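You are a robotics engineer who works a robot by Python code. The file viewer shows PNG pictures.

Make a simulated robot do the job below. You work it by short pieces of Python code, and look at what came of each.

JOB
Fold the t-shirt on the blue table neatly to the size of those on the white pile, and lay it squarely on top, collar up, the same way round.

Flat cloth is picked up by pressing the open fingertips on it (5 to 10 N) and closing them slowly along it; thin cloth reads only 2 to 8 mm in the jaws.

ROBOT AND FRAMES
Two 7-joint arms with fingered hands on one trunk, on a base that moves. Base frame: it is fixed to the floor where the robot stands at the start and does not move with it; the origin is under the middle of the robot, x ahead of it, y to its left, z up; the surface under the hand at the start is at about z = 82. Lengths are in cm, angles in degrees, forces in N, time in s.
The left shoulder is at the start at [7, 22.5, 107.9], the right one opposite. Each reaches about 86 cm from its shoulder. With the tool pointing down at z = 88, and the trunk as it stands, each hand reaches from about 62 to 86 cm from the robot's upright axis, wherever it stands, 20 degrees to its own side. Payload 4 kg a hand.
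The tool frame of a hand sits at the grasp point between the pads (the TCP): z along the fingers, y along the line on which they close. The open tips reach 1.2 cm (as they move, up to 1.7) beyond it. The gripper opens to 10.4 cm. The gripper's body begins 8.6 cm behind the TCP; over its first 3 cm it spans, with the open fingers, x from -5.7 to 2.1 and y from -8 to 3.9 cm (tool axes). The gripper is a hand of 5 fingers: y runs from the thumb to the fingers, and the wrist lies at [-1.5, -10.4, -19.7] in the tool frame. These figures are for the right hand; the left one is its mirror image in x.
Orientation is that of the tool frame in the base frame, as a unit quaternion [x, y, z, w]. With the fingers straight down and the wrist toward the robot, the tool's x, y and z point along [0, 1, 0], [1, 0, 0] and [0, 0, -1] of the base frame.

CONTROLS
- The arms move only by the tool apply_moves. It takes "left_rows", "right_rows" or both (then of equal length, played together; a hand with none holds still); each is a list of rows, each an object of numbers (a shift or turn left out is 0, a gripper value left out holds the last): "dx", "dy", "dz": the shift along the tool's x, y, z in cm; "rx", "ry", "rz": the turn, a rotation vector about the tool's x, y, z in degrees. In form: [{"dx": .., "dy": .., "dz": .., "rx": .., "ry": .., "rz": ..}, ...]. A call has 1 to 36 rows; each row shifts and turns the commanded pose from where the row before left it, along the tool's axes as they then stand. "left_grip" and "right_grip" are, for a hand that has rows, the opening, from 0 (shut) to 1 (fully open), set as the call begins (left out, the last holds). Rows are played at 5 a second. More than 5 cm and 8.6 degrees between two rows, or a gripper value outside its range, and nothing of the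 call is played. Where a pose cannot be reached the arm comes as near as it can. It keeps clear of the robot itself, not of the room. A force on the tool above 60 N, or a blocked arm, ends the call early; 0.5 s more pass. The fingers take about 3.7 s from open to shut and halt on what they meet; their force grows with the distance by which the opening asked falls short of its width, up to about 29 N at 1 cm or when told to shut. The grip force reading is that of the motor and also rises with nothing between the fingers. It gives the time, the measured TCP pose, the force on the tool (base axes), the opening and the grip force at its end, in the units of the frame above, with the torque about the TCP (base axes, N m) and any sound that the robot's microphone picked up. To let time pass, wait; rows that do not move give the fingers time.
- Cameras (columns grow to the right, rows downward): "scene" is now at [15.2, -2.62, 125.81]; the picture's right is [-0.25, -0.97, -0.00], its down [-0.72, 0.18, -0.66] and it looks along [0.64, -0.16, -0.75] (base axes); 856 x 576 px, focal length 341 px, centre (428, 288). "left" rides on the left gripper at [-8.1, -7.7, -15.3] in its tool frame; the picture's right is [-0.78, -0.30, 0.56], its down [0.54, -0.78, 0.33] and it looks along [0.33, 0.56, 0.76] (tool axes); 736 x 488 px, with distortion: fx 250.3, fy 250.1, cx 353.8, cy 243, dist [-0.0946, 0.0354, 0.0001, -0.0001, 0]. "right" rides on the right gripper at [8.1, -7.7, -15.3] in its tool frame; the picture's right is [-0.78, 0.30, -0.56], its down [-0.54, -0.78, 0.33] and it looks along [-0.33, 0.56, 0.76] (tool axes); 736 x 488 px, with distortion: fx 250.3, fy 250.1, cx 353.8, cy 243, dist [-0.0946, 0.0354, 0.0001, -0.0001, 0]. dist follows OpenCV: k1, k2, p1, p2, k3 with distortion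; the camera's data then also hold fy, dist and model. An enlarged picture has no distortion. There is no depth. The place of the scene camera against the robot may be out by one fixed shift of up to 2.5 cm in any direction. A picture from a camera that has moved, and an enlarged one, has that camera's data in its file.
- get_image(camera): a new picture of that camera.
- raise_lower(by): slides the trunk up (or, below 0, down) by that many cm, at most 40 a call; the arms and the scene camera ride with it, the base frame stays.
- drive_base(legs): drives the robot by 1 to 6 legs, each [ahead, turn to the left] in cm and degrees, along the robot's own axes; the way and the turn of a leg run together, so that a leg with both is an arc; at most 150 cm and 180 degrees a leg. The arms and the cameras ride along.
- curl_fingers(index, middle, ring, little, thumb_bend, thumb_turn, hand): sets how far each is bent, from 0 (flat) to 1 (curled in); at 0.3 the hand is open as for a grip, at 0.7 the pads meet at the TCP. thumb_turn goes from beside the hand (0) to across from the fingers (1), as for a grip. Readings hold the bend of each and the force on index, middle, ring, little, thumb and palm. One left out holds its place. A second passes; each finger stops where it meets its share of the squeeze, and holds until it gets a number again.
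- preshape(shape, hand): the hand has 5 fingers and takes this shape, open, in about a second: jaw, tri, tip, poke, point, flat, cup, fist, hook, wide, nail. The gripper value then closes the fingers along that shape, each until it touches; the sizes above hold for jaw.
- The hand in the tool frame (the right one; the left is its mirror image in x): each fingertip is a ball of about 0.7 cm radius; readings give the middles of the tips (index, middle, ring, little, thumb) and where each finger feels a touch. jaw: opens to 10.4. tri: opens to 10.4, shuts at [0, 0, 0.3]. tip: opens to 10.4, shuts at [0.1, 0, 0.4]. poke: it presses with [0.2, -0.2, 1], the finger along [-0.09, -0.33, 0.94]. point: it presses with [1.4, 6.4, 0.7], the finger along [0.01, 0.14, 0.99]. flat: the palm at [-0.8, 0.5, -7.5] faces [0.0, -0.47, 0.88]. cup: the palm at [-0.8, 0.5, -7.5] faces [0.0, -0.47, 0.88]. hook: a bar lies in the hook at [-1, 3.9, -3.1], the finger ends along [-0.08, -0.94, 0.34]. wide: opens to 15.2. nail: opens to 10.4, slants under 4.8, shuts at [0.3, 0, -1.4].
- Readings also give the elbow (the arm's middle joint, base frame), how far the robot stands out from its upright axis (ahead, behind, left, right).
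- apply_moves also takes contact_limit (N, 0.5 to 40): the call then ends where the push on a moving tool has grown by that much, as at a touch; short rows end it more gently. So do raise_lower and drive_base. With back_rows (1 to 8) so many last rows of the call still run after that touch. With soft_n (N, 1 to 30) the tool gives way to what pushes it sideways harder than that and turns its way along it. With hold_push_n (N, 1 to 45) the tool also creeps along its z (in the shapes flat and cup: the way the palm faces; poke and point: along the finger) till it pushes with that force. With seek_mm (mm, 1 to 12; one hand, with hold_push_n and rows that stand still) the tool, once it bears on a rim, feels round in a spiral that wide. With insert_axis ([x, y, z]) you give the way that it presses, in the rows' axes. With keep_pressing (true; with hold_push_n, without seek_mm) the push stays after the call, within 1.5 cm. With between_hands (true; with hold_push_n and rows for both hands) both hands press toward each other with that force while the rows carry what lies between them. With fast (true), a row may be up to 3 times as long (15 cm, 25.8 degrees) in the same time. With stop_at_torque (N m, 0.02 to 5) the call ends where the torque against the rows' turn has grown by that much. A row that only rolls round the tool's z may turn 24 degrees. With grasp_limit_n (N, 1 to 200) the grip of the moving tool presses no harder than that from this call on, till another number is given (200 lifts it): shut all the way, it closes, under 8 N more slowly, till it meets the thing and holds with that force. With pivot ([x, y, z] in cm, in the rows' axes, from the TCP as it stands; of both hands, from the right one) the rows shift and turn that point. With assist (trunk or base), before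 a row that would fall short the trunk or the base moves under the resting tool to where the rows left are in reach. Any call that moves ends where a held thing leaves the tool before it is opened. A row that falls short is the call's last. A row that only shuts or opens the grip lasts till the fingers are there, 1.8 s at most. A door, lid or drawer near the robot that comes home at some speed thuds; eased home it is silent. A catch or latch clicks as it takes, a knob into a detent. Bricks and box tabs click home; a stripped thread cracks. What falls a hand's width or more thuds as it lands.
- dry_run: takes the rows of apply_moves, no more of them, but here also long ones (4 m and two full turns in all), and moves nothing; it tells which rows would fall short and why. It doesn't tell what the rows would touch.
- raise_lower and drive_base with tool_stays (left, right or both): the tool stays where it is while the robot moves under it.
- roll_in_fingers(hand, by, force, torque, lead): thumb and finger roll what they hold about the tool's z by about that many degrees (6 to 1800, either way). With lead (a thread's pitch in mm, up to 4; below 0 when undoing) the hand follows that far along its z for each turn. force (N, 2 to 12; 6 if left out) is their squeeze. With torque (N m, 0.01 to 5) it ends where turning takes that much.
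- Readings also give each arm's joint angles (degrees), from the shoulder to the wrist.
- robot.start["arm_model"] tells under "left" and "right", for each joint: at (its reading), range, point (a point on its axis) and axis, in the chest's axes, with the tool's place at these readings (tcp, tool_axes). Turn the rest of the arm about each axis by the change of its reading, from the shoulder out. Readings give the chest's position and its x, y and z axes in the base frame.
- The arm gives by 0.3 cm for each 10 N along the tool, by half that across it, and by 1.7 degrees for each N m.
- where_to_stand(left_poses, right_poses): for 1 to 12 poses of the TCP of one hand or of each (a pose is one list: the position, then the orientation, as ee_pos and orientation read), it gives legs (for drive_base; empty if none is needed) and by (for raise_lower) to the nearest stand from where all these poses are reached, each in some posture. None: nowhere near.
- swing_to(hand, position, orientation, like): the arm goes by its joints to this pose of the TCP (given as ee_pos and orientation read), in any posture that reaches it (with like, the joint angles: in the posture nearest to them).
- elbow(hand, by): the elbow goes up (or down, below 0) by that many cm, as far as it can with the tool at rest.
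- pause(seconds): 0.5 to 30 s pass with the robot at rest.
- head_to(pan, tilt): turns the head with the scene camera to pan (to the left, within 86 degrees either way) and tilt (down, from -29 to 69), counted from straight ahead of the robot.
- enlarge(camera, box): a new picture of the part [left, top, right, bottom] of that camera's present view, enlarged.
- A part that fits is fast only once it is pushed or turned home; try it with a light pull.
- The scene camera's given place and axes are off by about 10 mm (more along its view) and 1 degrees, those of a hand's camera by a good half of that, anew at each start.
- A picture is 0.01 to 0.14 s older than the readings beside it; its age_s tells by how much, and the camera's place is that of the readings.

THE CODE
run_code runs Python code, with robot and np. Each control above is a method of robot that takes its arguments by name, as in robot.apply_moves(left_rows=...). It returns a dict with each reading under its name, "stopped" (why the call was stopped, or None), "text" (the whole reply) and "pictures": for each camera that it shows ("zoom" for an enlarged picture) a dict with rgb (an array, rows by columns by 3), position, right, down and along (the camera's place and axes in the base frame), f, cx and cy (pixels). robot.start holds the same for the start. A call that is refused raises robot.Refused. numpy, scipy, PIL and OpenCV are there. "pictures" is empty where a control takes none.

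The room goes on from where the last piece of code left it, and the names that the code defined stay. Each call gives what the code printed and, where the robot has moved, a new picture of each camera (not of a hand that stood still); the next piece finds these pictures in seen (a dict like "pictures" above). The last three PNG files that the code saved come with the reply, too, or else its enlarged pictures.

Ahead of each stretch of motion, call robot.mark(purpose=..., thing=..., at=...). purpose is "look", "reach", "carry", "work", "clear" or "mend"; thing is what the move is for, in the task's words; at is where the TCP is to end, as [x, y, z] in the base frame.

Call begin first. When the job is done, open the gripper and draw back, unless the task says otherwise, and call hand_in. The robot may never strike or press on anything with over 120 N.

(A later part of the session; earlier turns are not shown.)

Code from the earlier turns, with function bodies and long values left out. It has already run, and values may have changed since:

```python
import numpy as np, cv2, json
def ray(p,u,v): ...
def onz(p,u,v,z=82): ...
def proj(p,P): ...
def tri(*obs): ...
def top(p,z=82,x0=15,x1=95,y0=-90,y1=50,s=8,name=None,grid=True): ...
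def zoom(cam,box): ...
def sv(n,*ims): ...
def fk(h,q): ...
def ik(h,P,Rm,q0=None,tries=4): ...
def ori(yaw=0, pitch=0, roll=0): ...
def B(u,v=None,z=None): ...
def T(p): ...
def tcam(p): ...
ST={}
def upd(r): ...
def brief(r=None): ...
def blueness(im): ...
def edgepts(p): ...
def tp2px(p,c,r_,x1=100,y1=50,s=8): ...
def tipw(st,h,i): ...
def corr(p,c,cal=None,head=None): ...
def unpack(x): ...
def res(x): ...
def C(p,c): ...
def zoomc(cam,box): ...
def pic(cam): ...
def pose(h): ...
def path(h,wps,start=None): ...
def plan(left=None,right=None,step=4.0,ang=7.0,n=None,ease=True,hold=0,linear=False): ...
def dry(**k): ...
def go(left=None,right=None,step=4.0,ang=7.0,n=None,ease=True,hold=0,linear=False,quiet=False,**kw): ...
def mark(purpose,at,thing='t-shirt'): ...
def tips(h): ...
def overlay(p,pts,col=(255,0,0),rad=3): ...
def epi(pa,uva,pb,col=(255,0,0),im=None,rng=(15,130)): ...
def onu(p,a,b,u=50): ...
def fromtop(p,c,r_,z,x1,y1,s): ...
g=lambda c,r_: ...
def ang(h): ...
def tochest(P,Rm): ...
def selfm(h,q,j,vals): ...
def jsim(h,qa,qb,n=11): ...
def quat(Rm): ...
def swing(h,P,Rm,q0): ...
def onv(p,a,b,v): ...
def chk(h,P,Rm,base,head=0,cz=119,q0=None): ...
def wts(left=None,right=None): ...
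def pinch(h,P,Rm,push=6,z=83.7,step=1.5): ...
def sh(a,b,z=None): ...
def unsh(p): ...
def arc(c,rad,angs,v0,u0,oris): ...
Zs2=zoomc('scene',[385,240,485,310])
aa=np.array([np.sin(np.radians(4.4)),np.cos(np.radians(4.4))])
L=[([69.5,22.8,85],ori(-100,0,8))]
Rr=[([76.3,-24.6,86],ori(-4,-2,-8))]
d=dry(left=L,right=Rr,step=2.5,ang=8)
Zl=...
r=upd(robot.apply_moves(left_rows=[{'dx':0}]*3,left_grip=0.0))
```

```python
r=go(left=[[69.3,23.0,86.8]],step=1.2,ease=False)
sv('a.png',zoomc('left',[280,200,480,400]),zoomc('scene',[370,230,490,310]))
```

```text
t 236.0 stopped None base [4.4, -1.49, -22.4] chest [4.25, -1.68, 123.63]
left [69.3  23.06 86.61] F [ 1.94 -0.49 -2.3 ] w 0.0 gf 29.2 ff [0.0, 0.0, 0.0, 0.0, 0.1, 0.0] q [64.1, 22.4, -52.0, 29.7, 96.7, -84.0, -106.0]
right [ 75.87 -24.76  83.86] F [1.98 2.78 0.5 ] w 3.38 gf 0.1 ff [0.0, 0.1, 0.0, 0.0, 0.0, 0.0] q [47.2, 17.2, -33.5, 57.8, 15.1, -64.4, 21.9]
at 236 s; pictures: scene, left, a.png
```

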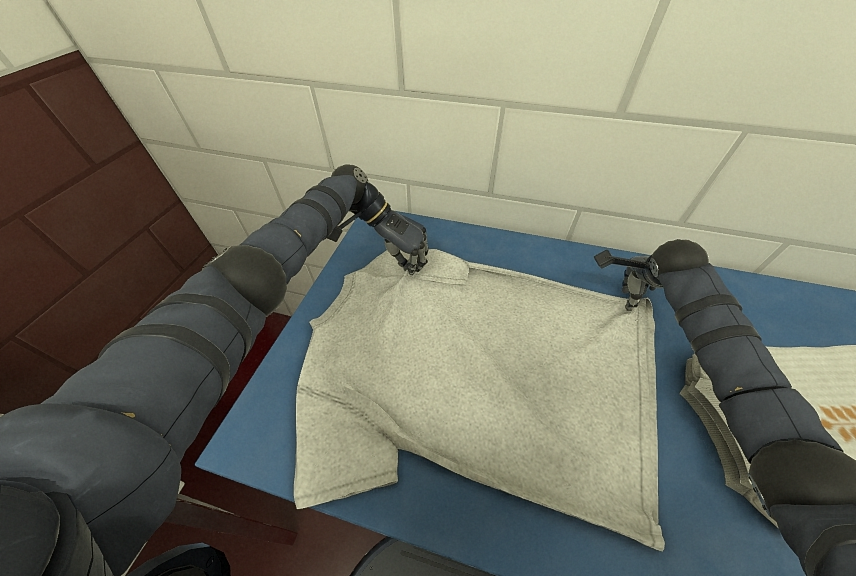

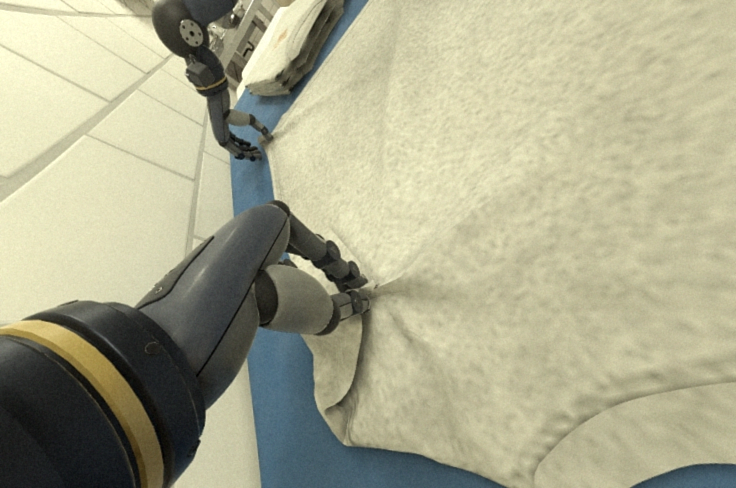

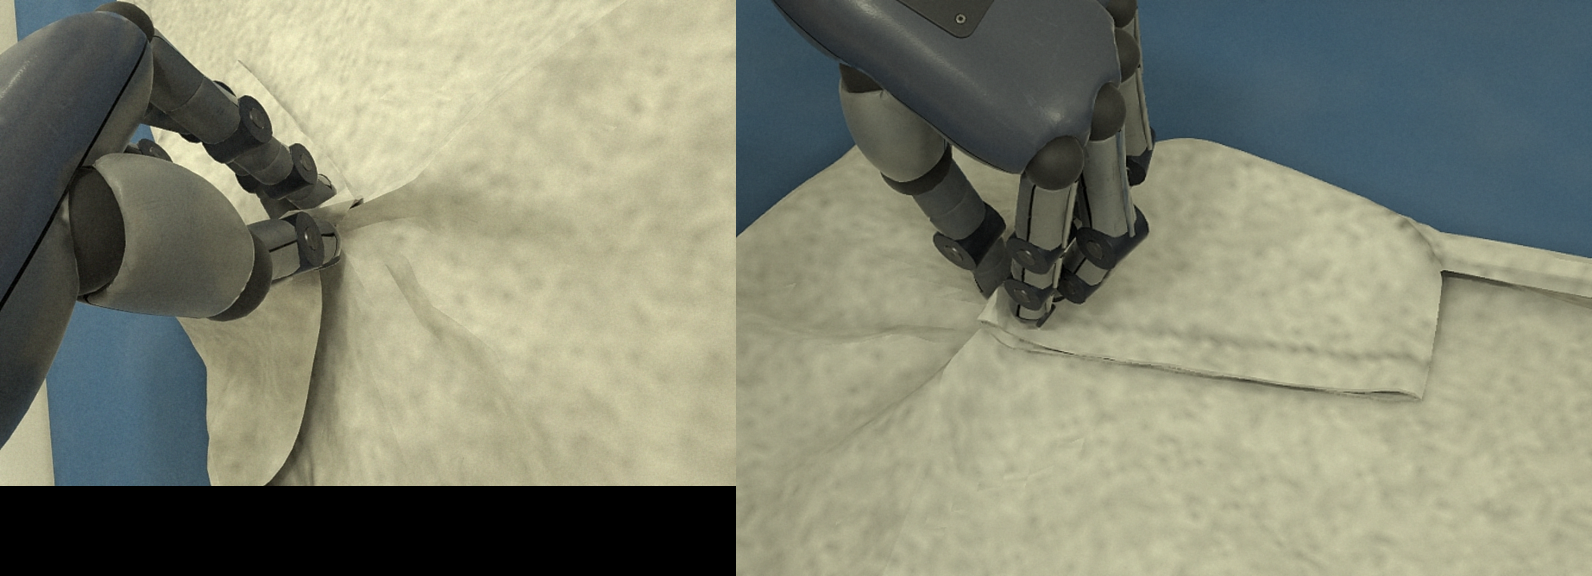

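```python
mark('mend',[69.3,23.0,86.6])
r=upd(robot.apply_moves(left_rows=[{'dx':0}]*3,left_grip=0.41));brief(r)
Zl=zoomc('left',[270,220,470,460]);Zs2=zoomc('scene',[360,230,490,315]);sv('a.png',Zl,Zs2)
```

```text
t 237.8 stopped None base [4.4, -1.49, -22.4] chest [4.24, -1.69, 123.63]
left [69.32 23.03 86.63] F [ 1.99 -0.36 -2.1 ] w 4.41 gf 0.0 ff [0.0, 0.0, 0.0, 0.0, 0.0, 0.1] q [64.2, 22.3, -52.0, 29.6, 96.7, -84.0, -106.1]
right [ 75.88 -24.78  83.86] F [2.15 2.64 0.7 ] w 3.38 gf 0.0 ff [0.0, 0.0, 0.1, 0.0, 0.0, 0.0] q [47.2, 17.2, -33.5, 57.8, 15.1, -64.4, 21.9]
at 238 s; pictures: scene, left, a.png
```

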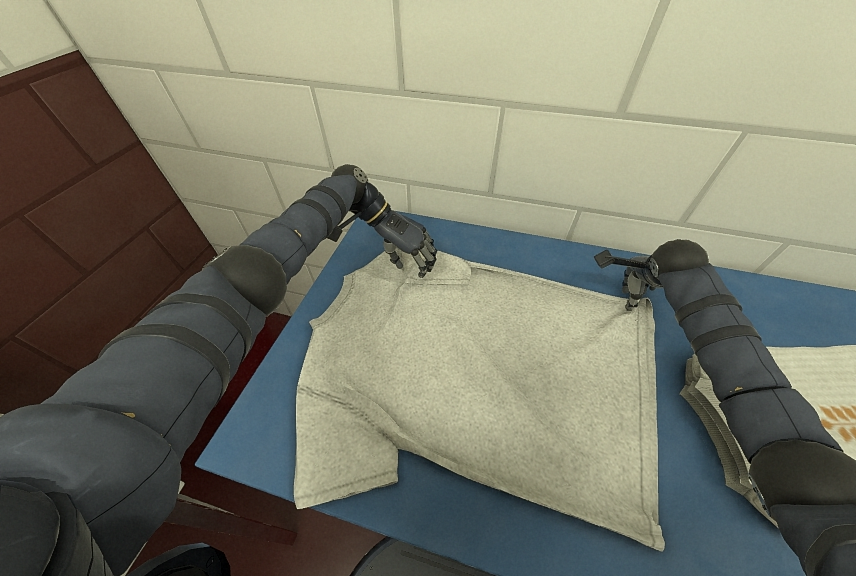

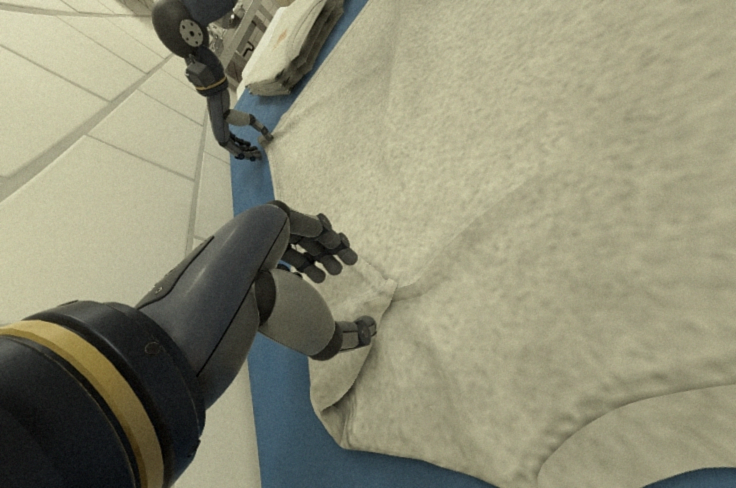

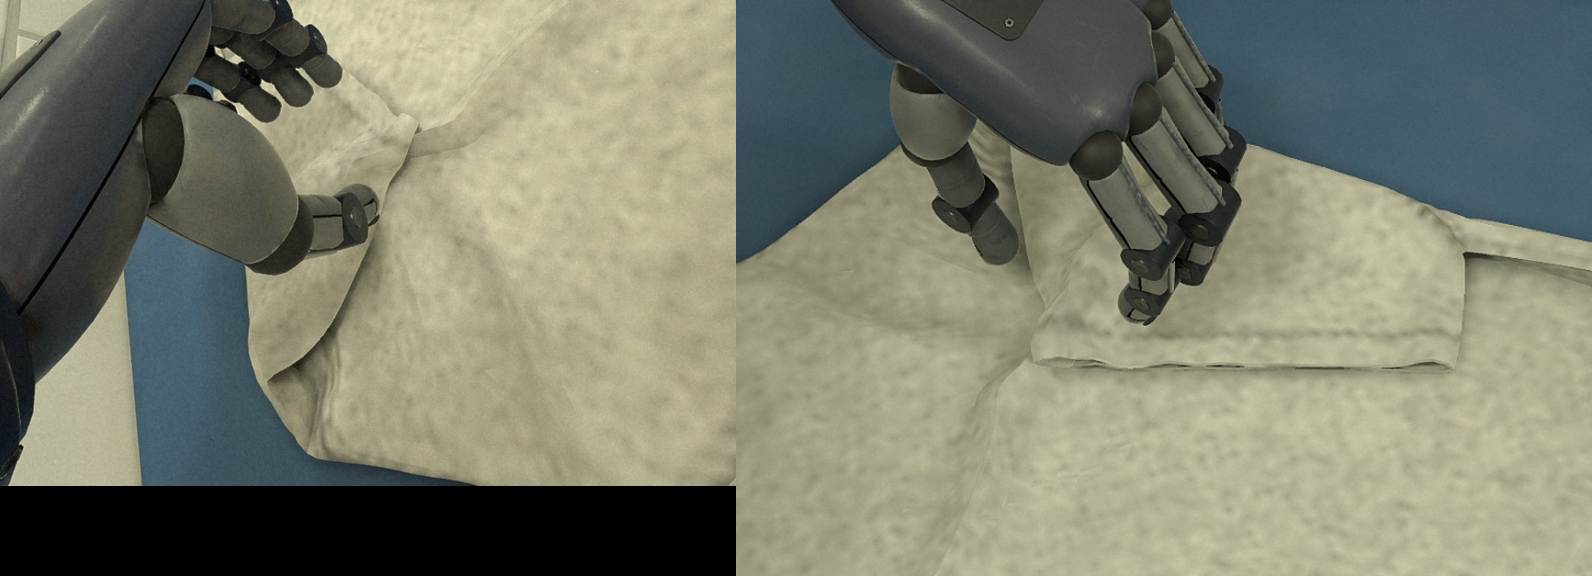

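```python
def curve3d(pa,ptsa,pb,ptsb):
    ptsb=np.array(ptsb,float);t=np.linspace(0,len(ptsb)-1,200);cb=np.stack([np.interp(t,range(len(ptsb)),ptsb[:,k]) for k in (0,1)],1)
    for uv in ptsa:
        res_=[tri((pa,*uv),(pb,*c_)) for c_ in cb];i=int(np.argmin([sum(r_[1]) for r_ in res_]));print(uv,res_[i],cb[i].round())
curve3d(Zl,[(300,360),(325,332),(350,290),(372,240),(388,190),(405,160),(418,126)],Zs2,[(274,120),(275,170),(281,220),(292,270),(308,308),(297,335),(299,360)])
sv('a.png',zoomc('left',[300,310,420,450]),zoomc('scene',[385,245,440,295]))
```

```text
(300, 360) (array([77.36, 27.95, 83.72]), [0.01, 0.01]) [275. 146.]
(325, 332) (array([76.08, 27.48, 83.13]), [0.01, 0.01]) [276. 182.]
(350, 290) (array([74.24, 26.63, 82.78]), [0.01, 0.01]) [283. 227.]
(372, 240) (array([72.17, 25.53, 82.74]), [0.0, 0.0]) [293. 273.]
(388, 190) (array([70.17, 24.38, 82.99]), [0.01, 0.01]) [306. 314.]
(405, 160) (array([68.52, 24.09, 83.44]), [0.0, 0.0]) [297. 341.]
(418, 126) (array([67.07, 23.59, 84.05]), [0.12, 0.12]) [299. 360.]
at 238 s; pictures: a.png
```

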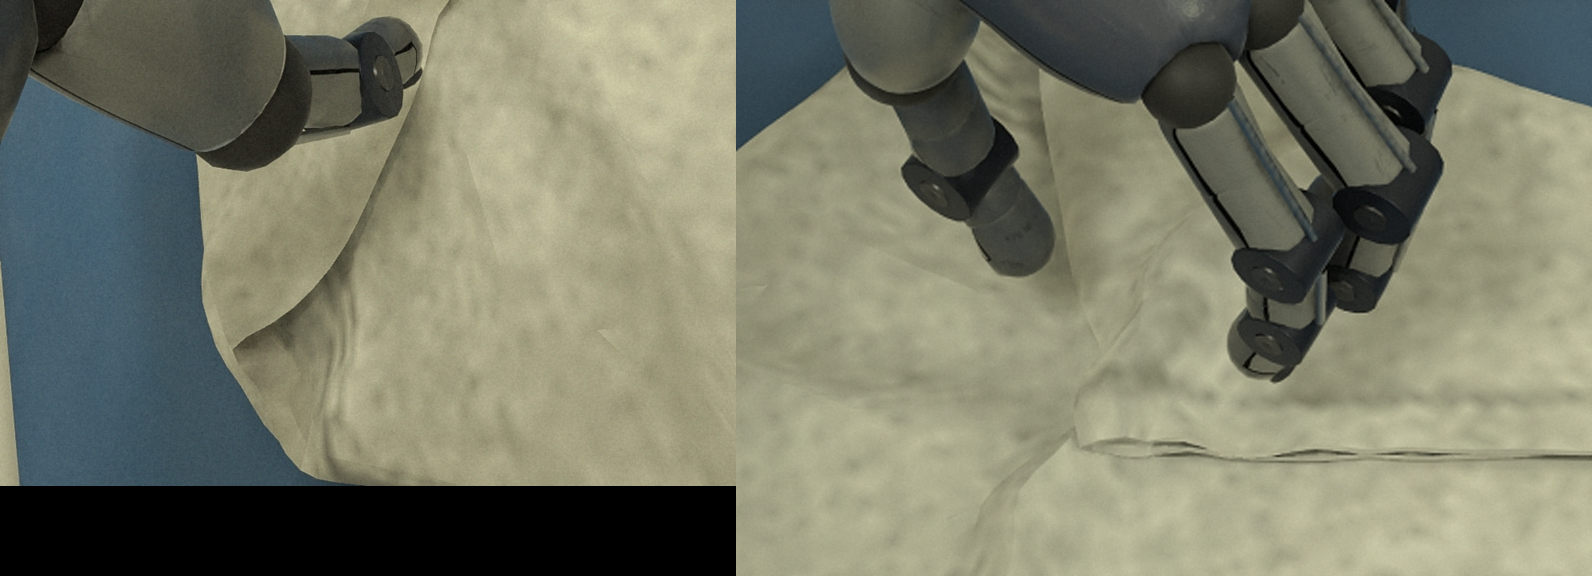

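```python
ZlA=Zl
def close_shift(h,push=5,n=6,shift=-1.6):
    r=upd(robot.apply_moves(**{h+'_rows':[{'dx':0}]*3},hold_push_n=push));print('pressed',pose(h)[0],ST[h+'_force'],r['stopped'])
    r=upd(robot.apply_moves(**{h+'_rows':[{'dy':shift/n}]*n+[{'dx':0}]*2,h+'_grip':0.0},hold_push_n=push));brief(r);print(r[h+'_fingertips'])
mark('reach',[75,-24.8,83.3])
close_shift('right',shift=-1.2)
mark('reach',[78.5,26.5,84])
L=[([71,23.5,89],ori(-80,2,5)),([78.3,26.3,87.5],ori(-6,0,0))]
d=dry(left=L,step=2.5,ang=8)
if d['text'].startswith('every'):
    r=go(left=L,step=2.5,ang=8,left_grip=0.36)
    Zl=zoomc('left',[280,220,480,420]);Zs2=zoomc('scene',[350,215,480,305])
    sv('a.png',overlay(Zl,np.c_[tips('left')[:,:2],np.full(5,83.2)]),Zs2);sv('b.png',zoomc('right',[230,200,430,400]))
```

```text
pressed [ 75.9  -24.82  83.53] [2.1, 1.7, 1.7] None
t 241.1 stopped None base [4.4, -1.49, -22.4] chest [4.24, -1.69, 123.63]
left [69.31 23.03 86.62] F [ 1.78 -0.88 -1.9 ] w 4.41 gf 0.0 ff [0.0, 0.1, 0.0, 0.0, 0.1, 0.1] q [64.2, 22.3, -52.0, 29.6, 96.7, -84.0, -106.1]
right [ 74.68 -24.84  83.19] F [1.89 2.21 2.8 ] w 0.0 gf 29.3 ff [0.0, 0.0, 0.0, 0.1, 0.0, 0.0] q [44.7, 18.4, -33.4, 61.4, 14.6, -65.1, 23.0]
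[[0.68, 0.07, 0.41], [-1.05, -0.07, 0.32], [-2.65, 0.0, 0.09], [-4.3, 0.21, -1.2], [-0.07, -0.01, 0.01]]
14 rows: every row is in reach
left fingertips at the last pose, as now bent (base frame): [[84.5, -8.0, 87.1], [85.5, -6.5, 87.1], [86.3, -5.0, 87.4], [87.0, -3.8, 88.7], [79.8, -4.6, 87.2]]
t 244.4 stopped None base [4.4, -1.49, -22.4] chest [4.22, -1.67, 123.59]
left [78.3  26.36 87.53] F [-0.24 -0.97 -0.1 ] w 3.76 gf 0.0 ff [0.0, 0.1, 0.0, 0.1, 0.0, 0.0] q [63.0, 28.7, -63.6, 52.0, 53.6, -49.0, 17.0]
right [ 74.66 -24.81  83.19] F [2.43 1.45 2.3 ] w 0.0 gf 28.4 ff [0.1, 0.0, 0.0, 0.0, 0.0, 0.0] q [44.7, 18.4, -33.4, 61.4, 14.6, -65.2, 23.0]
at 244 s; pictures: scene, right, left, a.png, b.png
```

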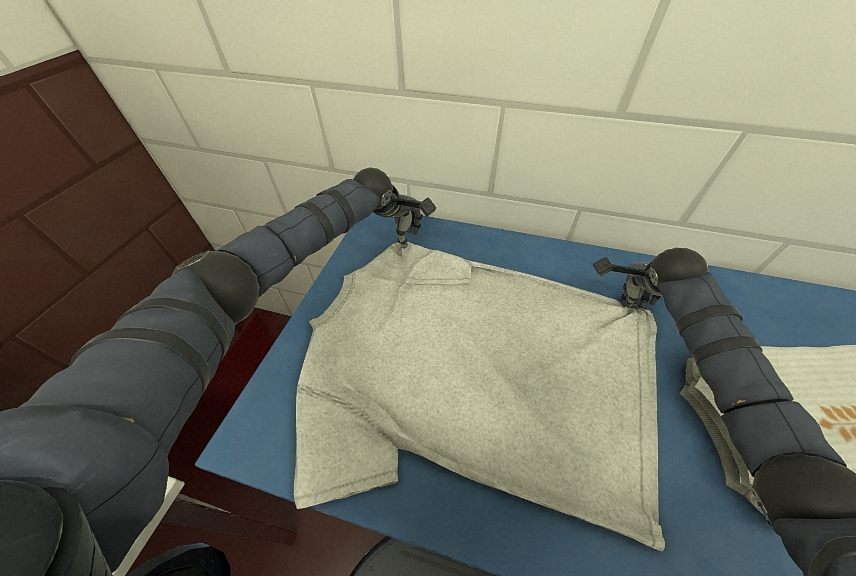

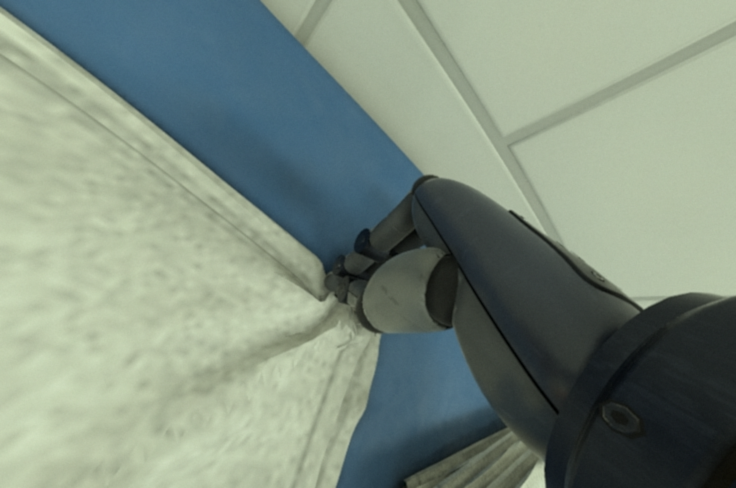

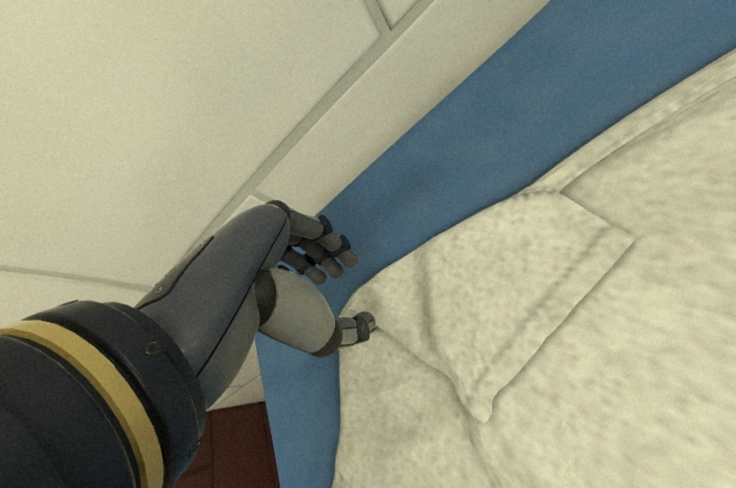

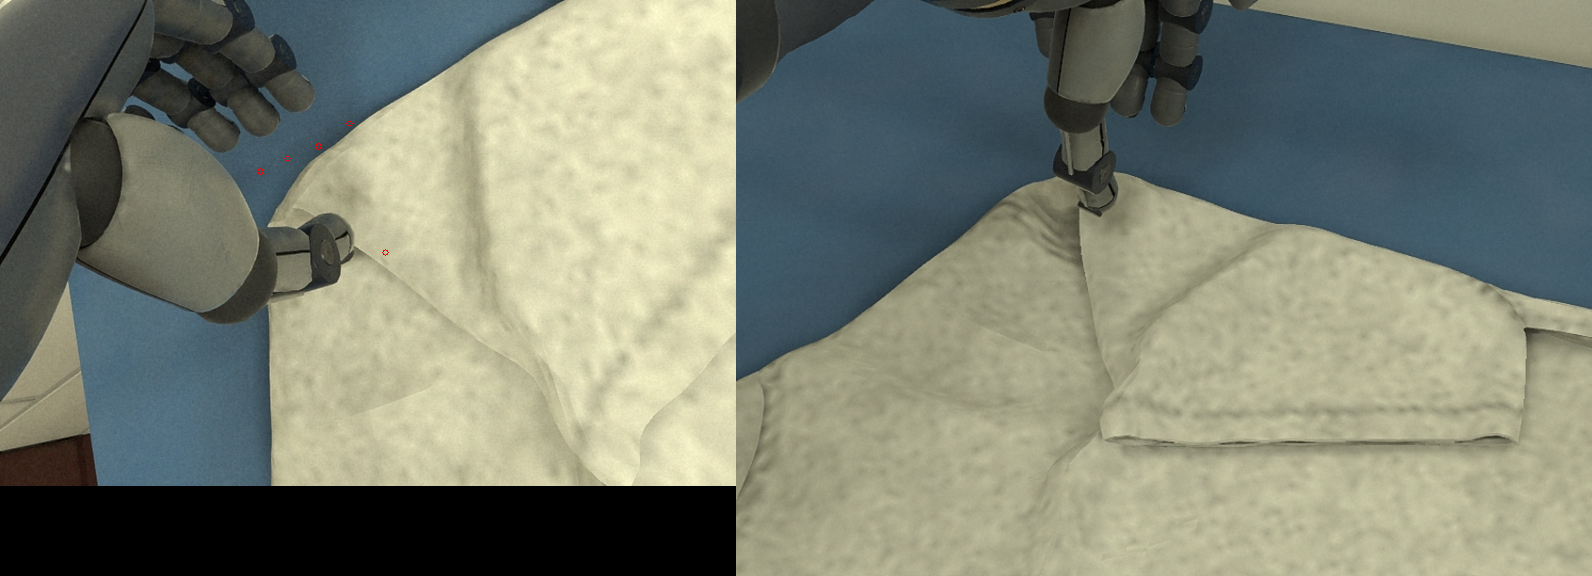

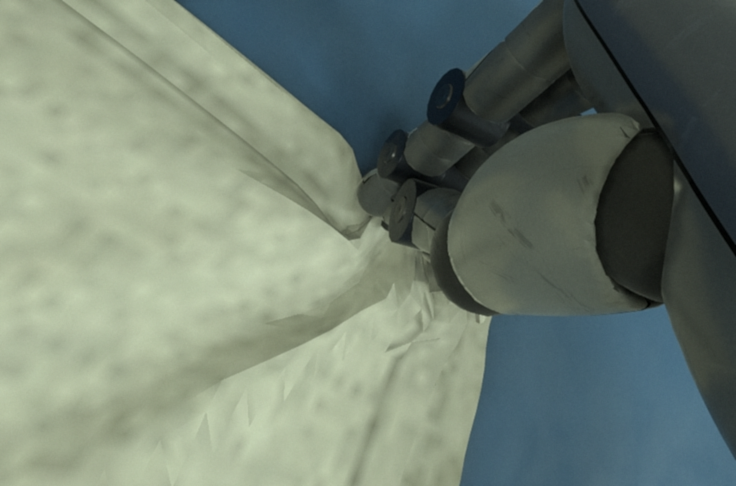

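```python
mark('mend',[74.5,-24.8,85.5])
r=go(right=[([75.2,-24.8,85.5],ori(-4,3,-6))],step=0.8,ease=False,right_grip=0.42)
Zr=zoomc('right',[230,220,430,420]);sv('a.png',overlay(Zr,np.c_[tips('right')[:,:2],np.full(5,82.3)]),zoomc('scene',[585,275,685,350]))
```

```text
t 245.5 stopped None base [4.4, -1.49, -22.4] chest [4.24, -1.69, 123.59]
left [78.33 26.35 87.54] F [-0.16 -0.39  0.  ] w 3.76 gf 0.0 ff [0.0, 0.0, 0.1, 0.1, 0.0, 0.0] q [63.0, 28.7, -63.6, 52.1, 53.6, -49.0, 16.9]
right [ 75.23 -24.83  85.4 ] F [ 0.97  1.06 -0.4 ] w 4.1 gf 0.0 ff [0.0, 0.1, 0.0, 0.1, 0.0, 0.0] q [42.9, 20.1, -32.0, 67.3, 13.4, -64.0, 25.5]
at 246 s; pictures: scene, right, a.png
```

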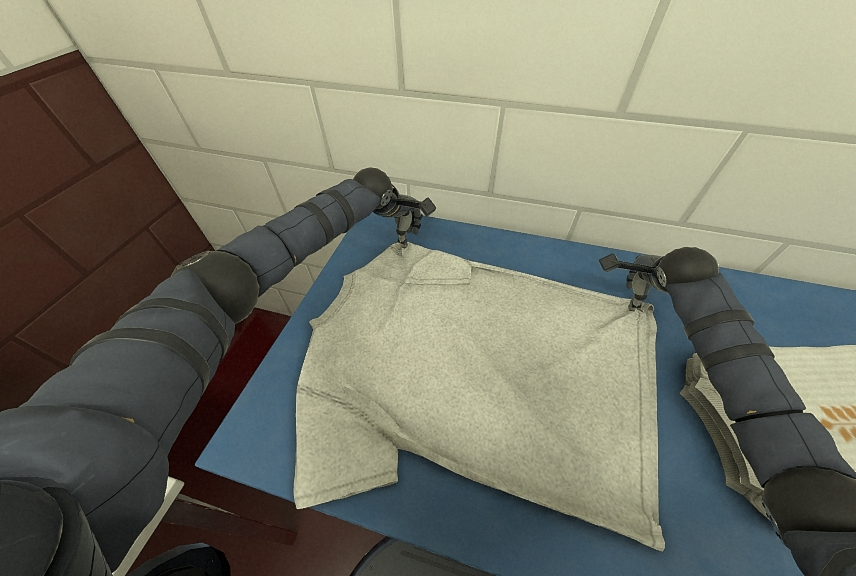

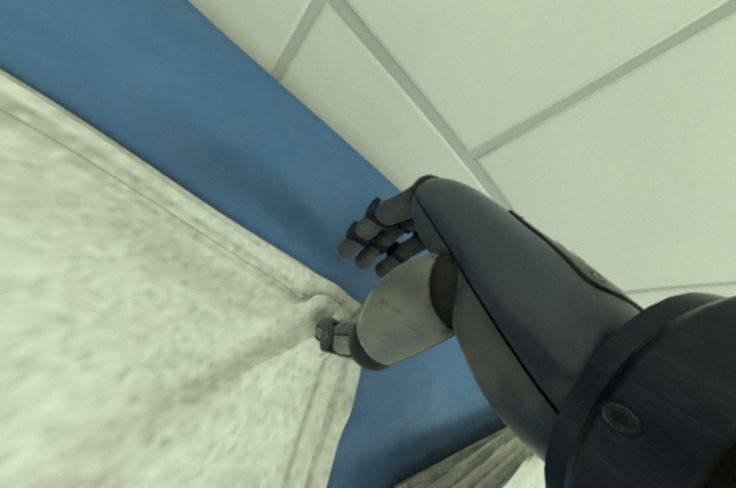

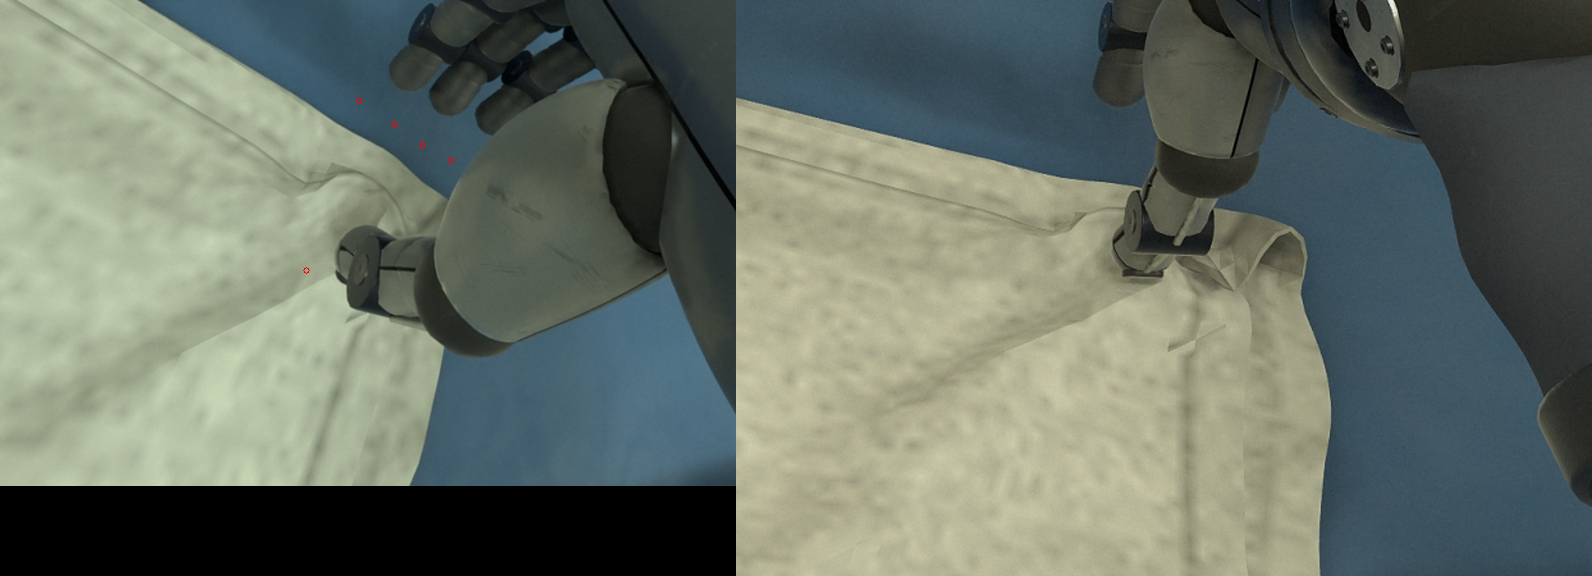

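```python
import inspect
print(pose('left'), pose('right'))
print(tips('left'), tips('right'))
p=pic('scene')
sv('a.png',p['rgb'])
top(zoomc('scene',[270,190,720,570]),82.5,x0=15,x1=95,y0=-40,y1=50,s=11,name='b.png')
sv('c.png',pic('left')['rgb'],pic('right')['rgb'])
```

```text
(array([78.33, 26.35, 87.54]), array([[ 0.1 ,  0.99,  0.  ],
       [ 0.99, -0.1 ,  0.  ],
       [ 0.  ,  0.  , -1.  ]])) (array([ 75.23, -24.83,  85.4 ]), array([[ 0.08,  1.  ,  0.04],
       [ 0.99, -0.07, -0.11],
       [-0.11,  0.05, -0.99]]))
[[80.87 25.52 87.16]
 [80.88 27.22 87.18]
 [81.33 28.79 87.46]
 [81.67 30.29 88.74]
 [75.73 26.65 87.24]] [[ 78.17 -24.57  85.11]
 [ 78.07 -26.21  85.29]
 [ 77.92 -27.68  85.83]
 [ 77.98 -29.18  87.25]
 [ 72.27 -24.6   84.96]]
at 246 s; pictures: a.png, b.png, c.png
```

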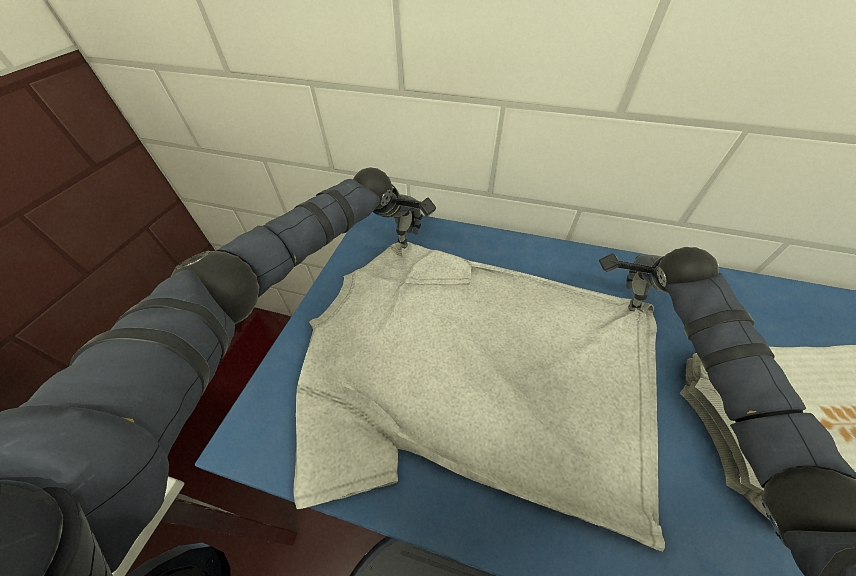

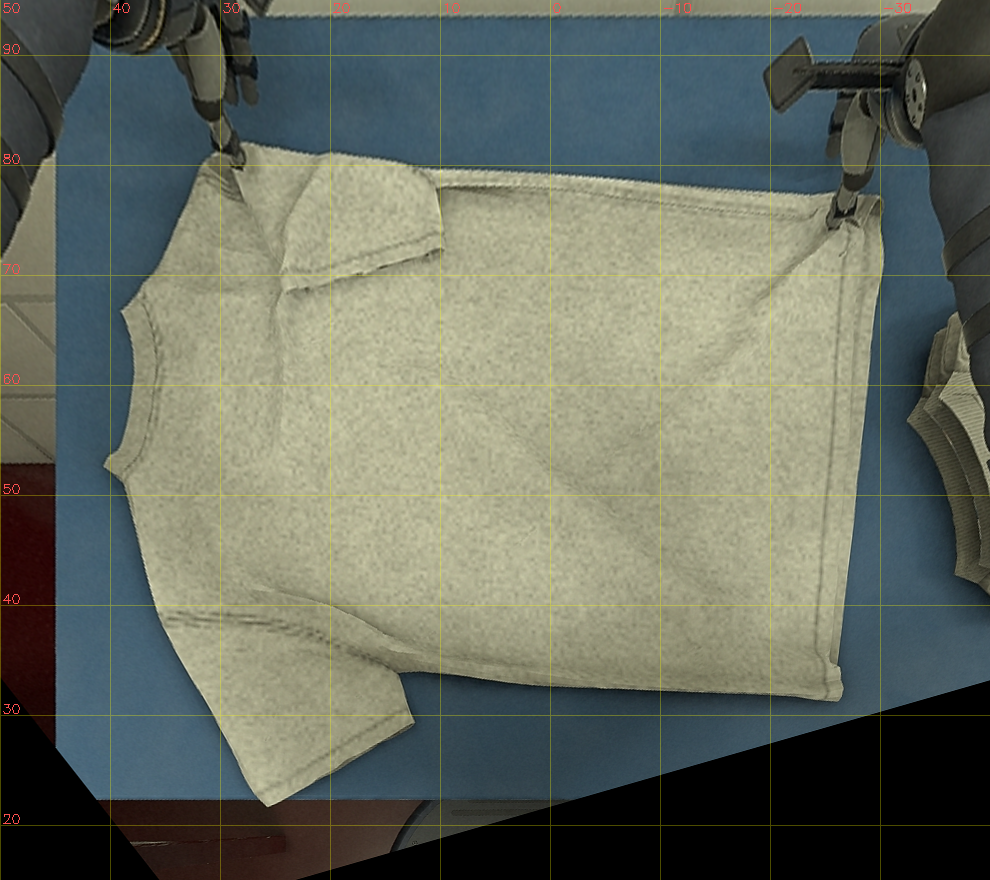

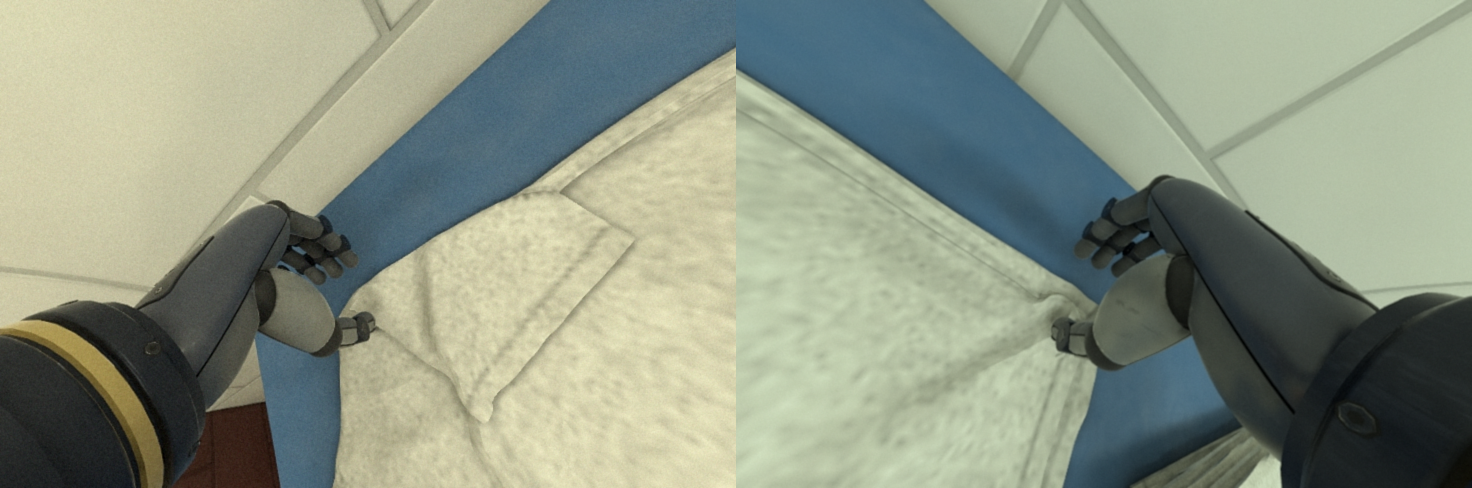

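```python
mark('reach',[75.2,-24.8,83.4])
pinch('right',[75.0,-24.8],ori(-4,3,-6),push=6,z=83.8)
sv('a.png',pic('right')['rgb'])
```

```text
pressed [ 75.01 -24.84  83.52] [2.0, 1.5, 2.8] None
t 250.3 stopped None base [4.4, -1.49, -22.4] chest [4.19, -1.65, 123.59]
left [78.29 26.35 87.56] F [-0.12 -0.48 -0.2 ] w 3.76 gf 0.0 ff [0.0, 0.0, 0.1, 0.0, 0.0, 0.1] q [63.0, 28.7, -63.6, 52.1, 53.6, -49.0, 16.9]
right [ 74.96 -24.92  83.39] F [-0.01  2.6   5.3 ] w 0.0 gf 29.0 ff [0.0, 0.0, 0.0, 0.1, 0.0, 0.0] q [41.6, 19.8, -32.1, 65.4, 12.9, -61.0, 25.3]
[[0.64, 0.72, 0.58], [-1.43, 0.3, 0.39], [-2.67, 0.01, -0.01], [-4.31, 0.18, -1.36], [-0.07, -0.69, 0.45]]
at 250 s; pictures: scene, right, a.png
```

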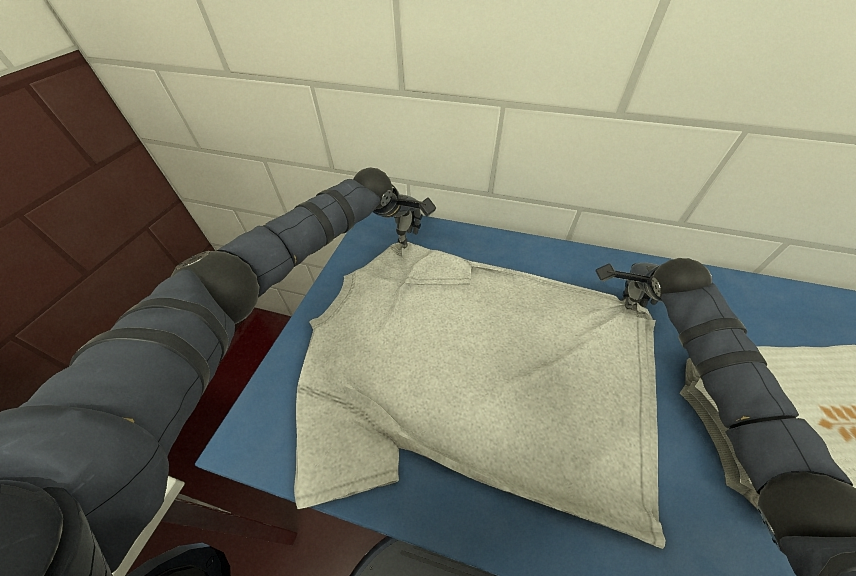

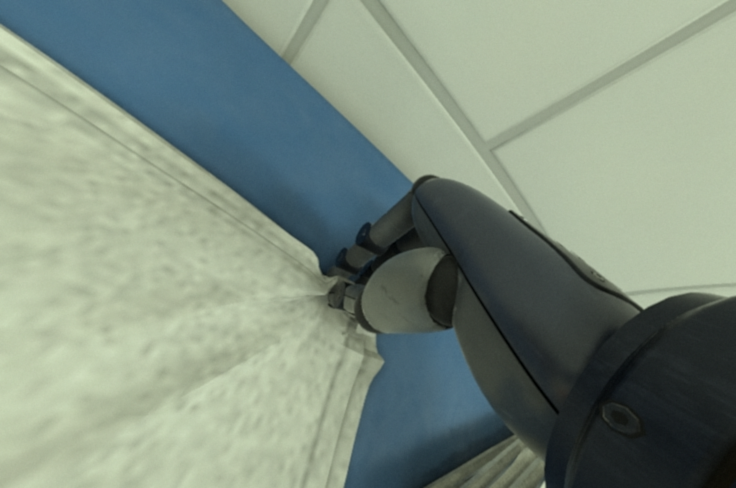

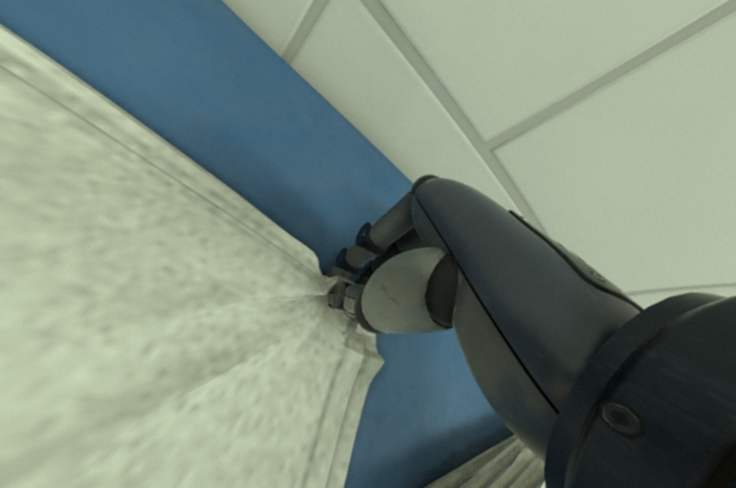

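```python
mark('reach',[78.9,26.5,83.8])
pinch('left',[78.9,26.5],ori(-6,3,4),push=5,z=84.1)
sv('a.png',zoomc('left',[220,170,520,440])['rgb'],zoomc('scene',[340,190,500,310])['rgb'])
```

```text
pressed [78.89 26.46 83.71] [1.4, -0.3, 1.8] None
t 255.6 stopped None base [4.4, -1.49, -22.3] chest [4.1, -1.65, 123.59]
left [78.93 26.51 83.51] F [ 1.18 -0.48  4.8 ] w 0.0 gf 28.8 ff [0.1, 0.0, 0.0, 0.0, 0.0, 0.0] q [60.2, 25.5, -65.0, 47.0, 47.5, -42.0, 18.3]
right [ 74.93 -24.92  83.39] F [0.75 2.59 4.7 ] w 0.0 gf 29.1 ff [0.0, 0.0, 0.0, 0.1, 0.0, 0.0] q [41.6, 19.8, -32.2, 65.3, 12.8, -60.9, 25.3]
[[-0.72, 0.59, 0.47], [1.23, 0.38, 0.61], [2.85, -0.01, -0.05], [4.31, 0.18, -1.21], [-0.01, -0.73, 0.45]]
at 256 s; pictures: scene, left, a.png
```

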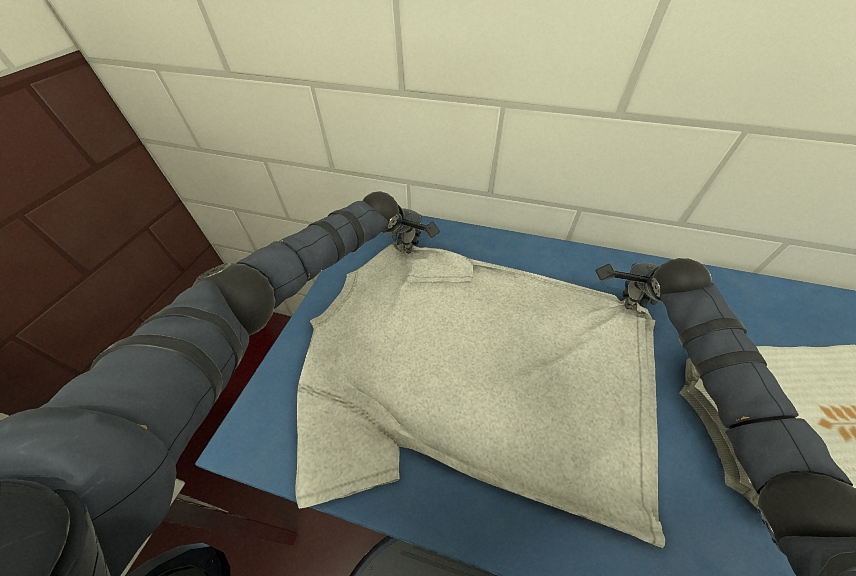

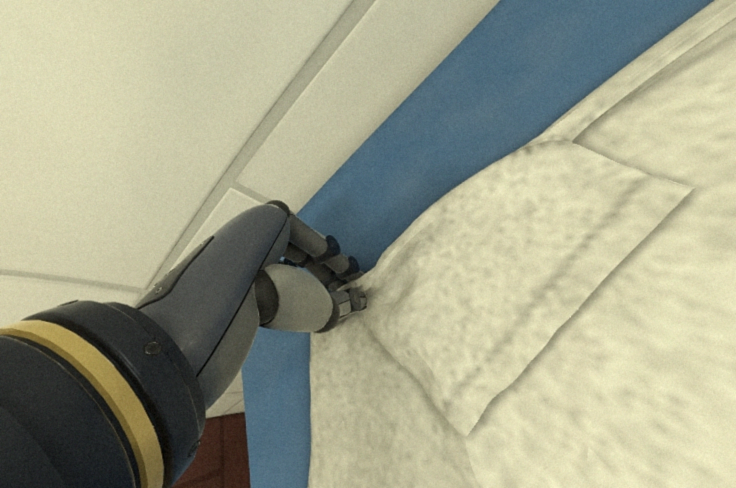

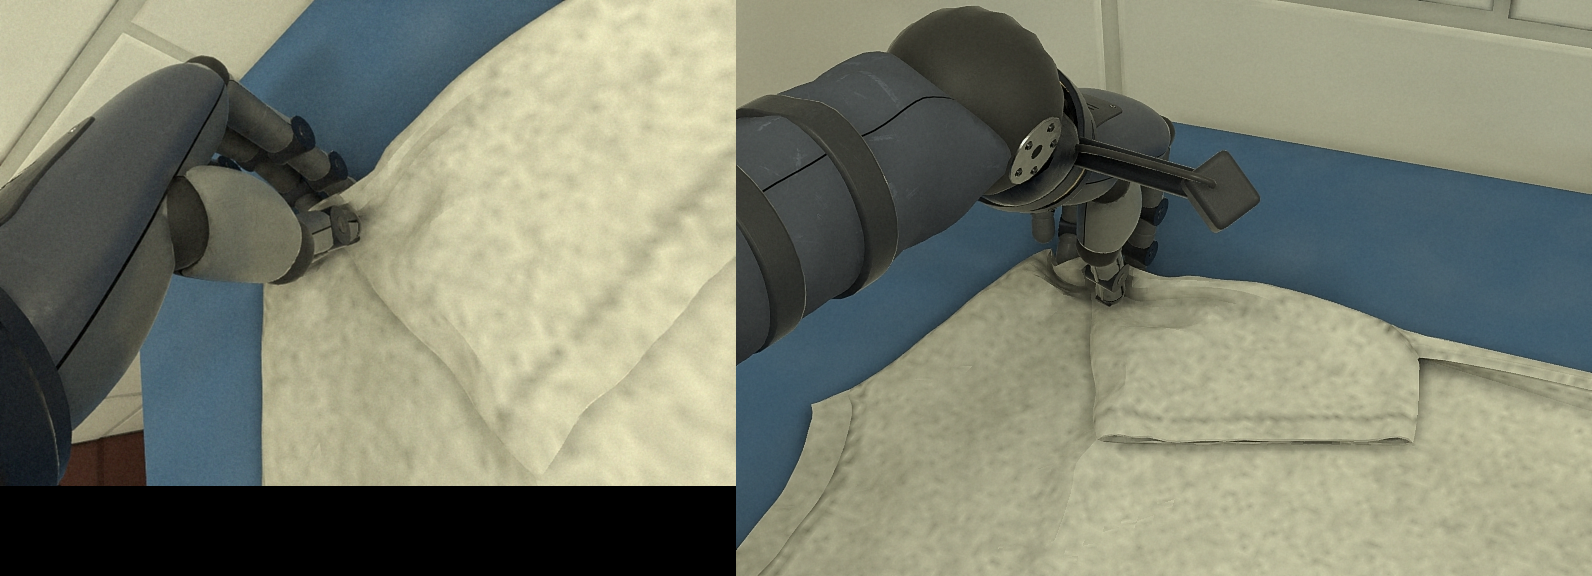

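```python
top(zoomc('scene',[270,190,720,570]),82.5,x0=15,x1=95,y0=-40,y1=50,s=11,name='b.png')
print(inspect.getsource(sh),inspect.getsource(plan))
```

```text
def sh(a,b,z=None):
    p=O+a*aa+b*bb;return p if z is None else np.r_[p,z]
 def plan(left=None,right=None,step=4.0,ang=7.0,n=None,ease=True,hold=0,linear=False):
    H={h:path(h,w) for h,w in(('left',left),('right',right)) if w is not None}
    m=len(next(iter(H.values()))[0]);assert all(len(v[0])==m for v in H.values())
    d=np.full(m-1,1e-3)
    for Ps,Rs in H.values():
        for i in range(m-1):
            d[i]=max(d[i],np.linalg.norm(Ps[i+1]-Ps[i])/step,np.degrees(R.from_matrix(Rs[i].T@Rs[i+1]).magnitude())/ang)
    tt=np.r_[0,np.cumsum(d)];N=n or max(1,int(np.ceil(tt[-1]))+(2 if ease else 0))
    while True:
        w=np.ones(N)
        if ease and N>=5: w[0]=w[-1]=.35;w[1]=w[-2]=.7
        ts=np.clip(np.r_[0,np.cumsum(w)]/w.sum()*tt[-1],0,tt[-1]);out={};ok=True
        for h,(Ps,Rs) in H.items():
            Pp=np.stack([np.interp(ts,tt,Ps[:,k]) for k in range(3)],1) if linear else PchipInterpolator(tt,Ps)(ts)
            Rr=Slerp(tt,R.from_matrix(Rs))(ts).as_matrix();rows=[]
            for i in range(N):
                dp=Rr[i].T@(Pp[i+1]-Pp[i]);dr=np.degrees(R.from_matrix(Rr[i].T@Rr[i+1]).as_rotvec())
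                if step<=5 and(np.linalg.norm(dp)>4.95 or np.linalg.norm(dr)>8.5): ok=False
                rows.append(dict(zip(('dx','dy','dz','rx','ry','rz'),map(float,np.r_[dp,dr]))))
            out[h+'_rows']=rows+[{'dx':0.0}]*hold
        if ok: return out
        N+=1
at 256 s; pictures: b.png
```

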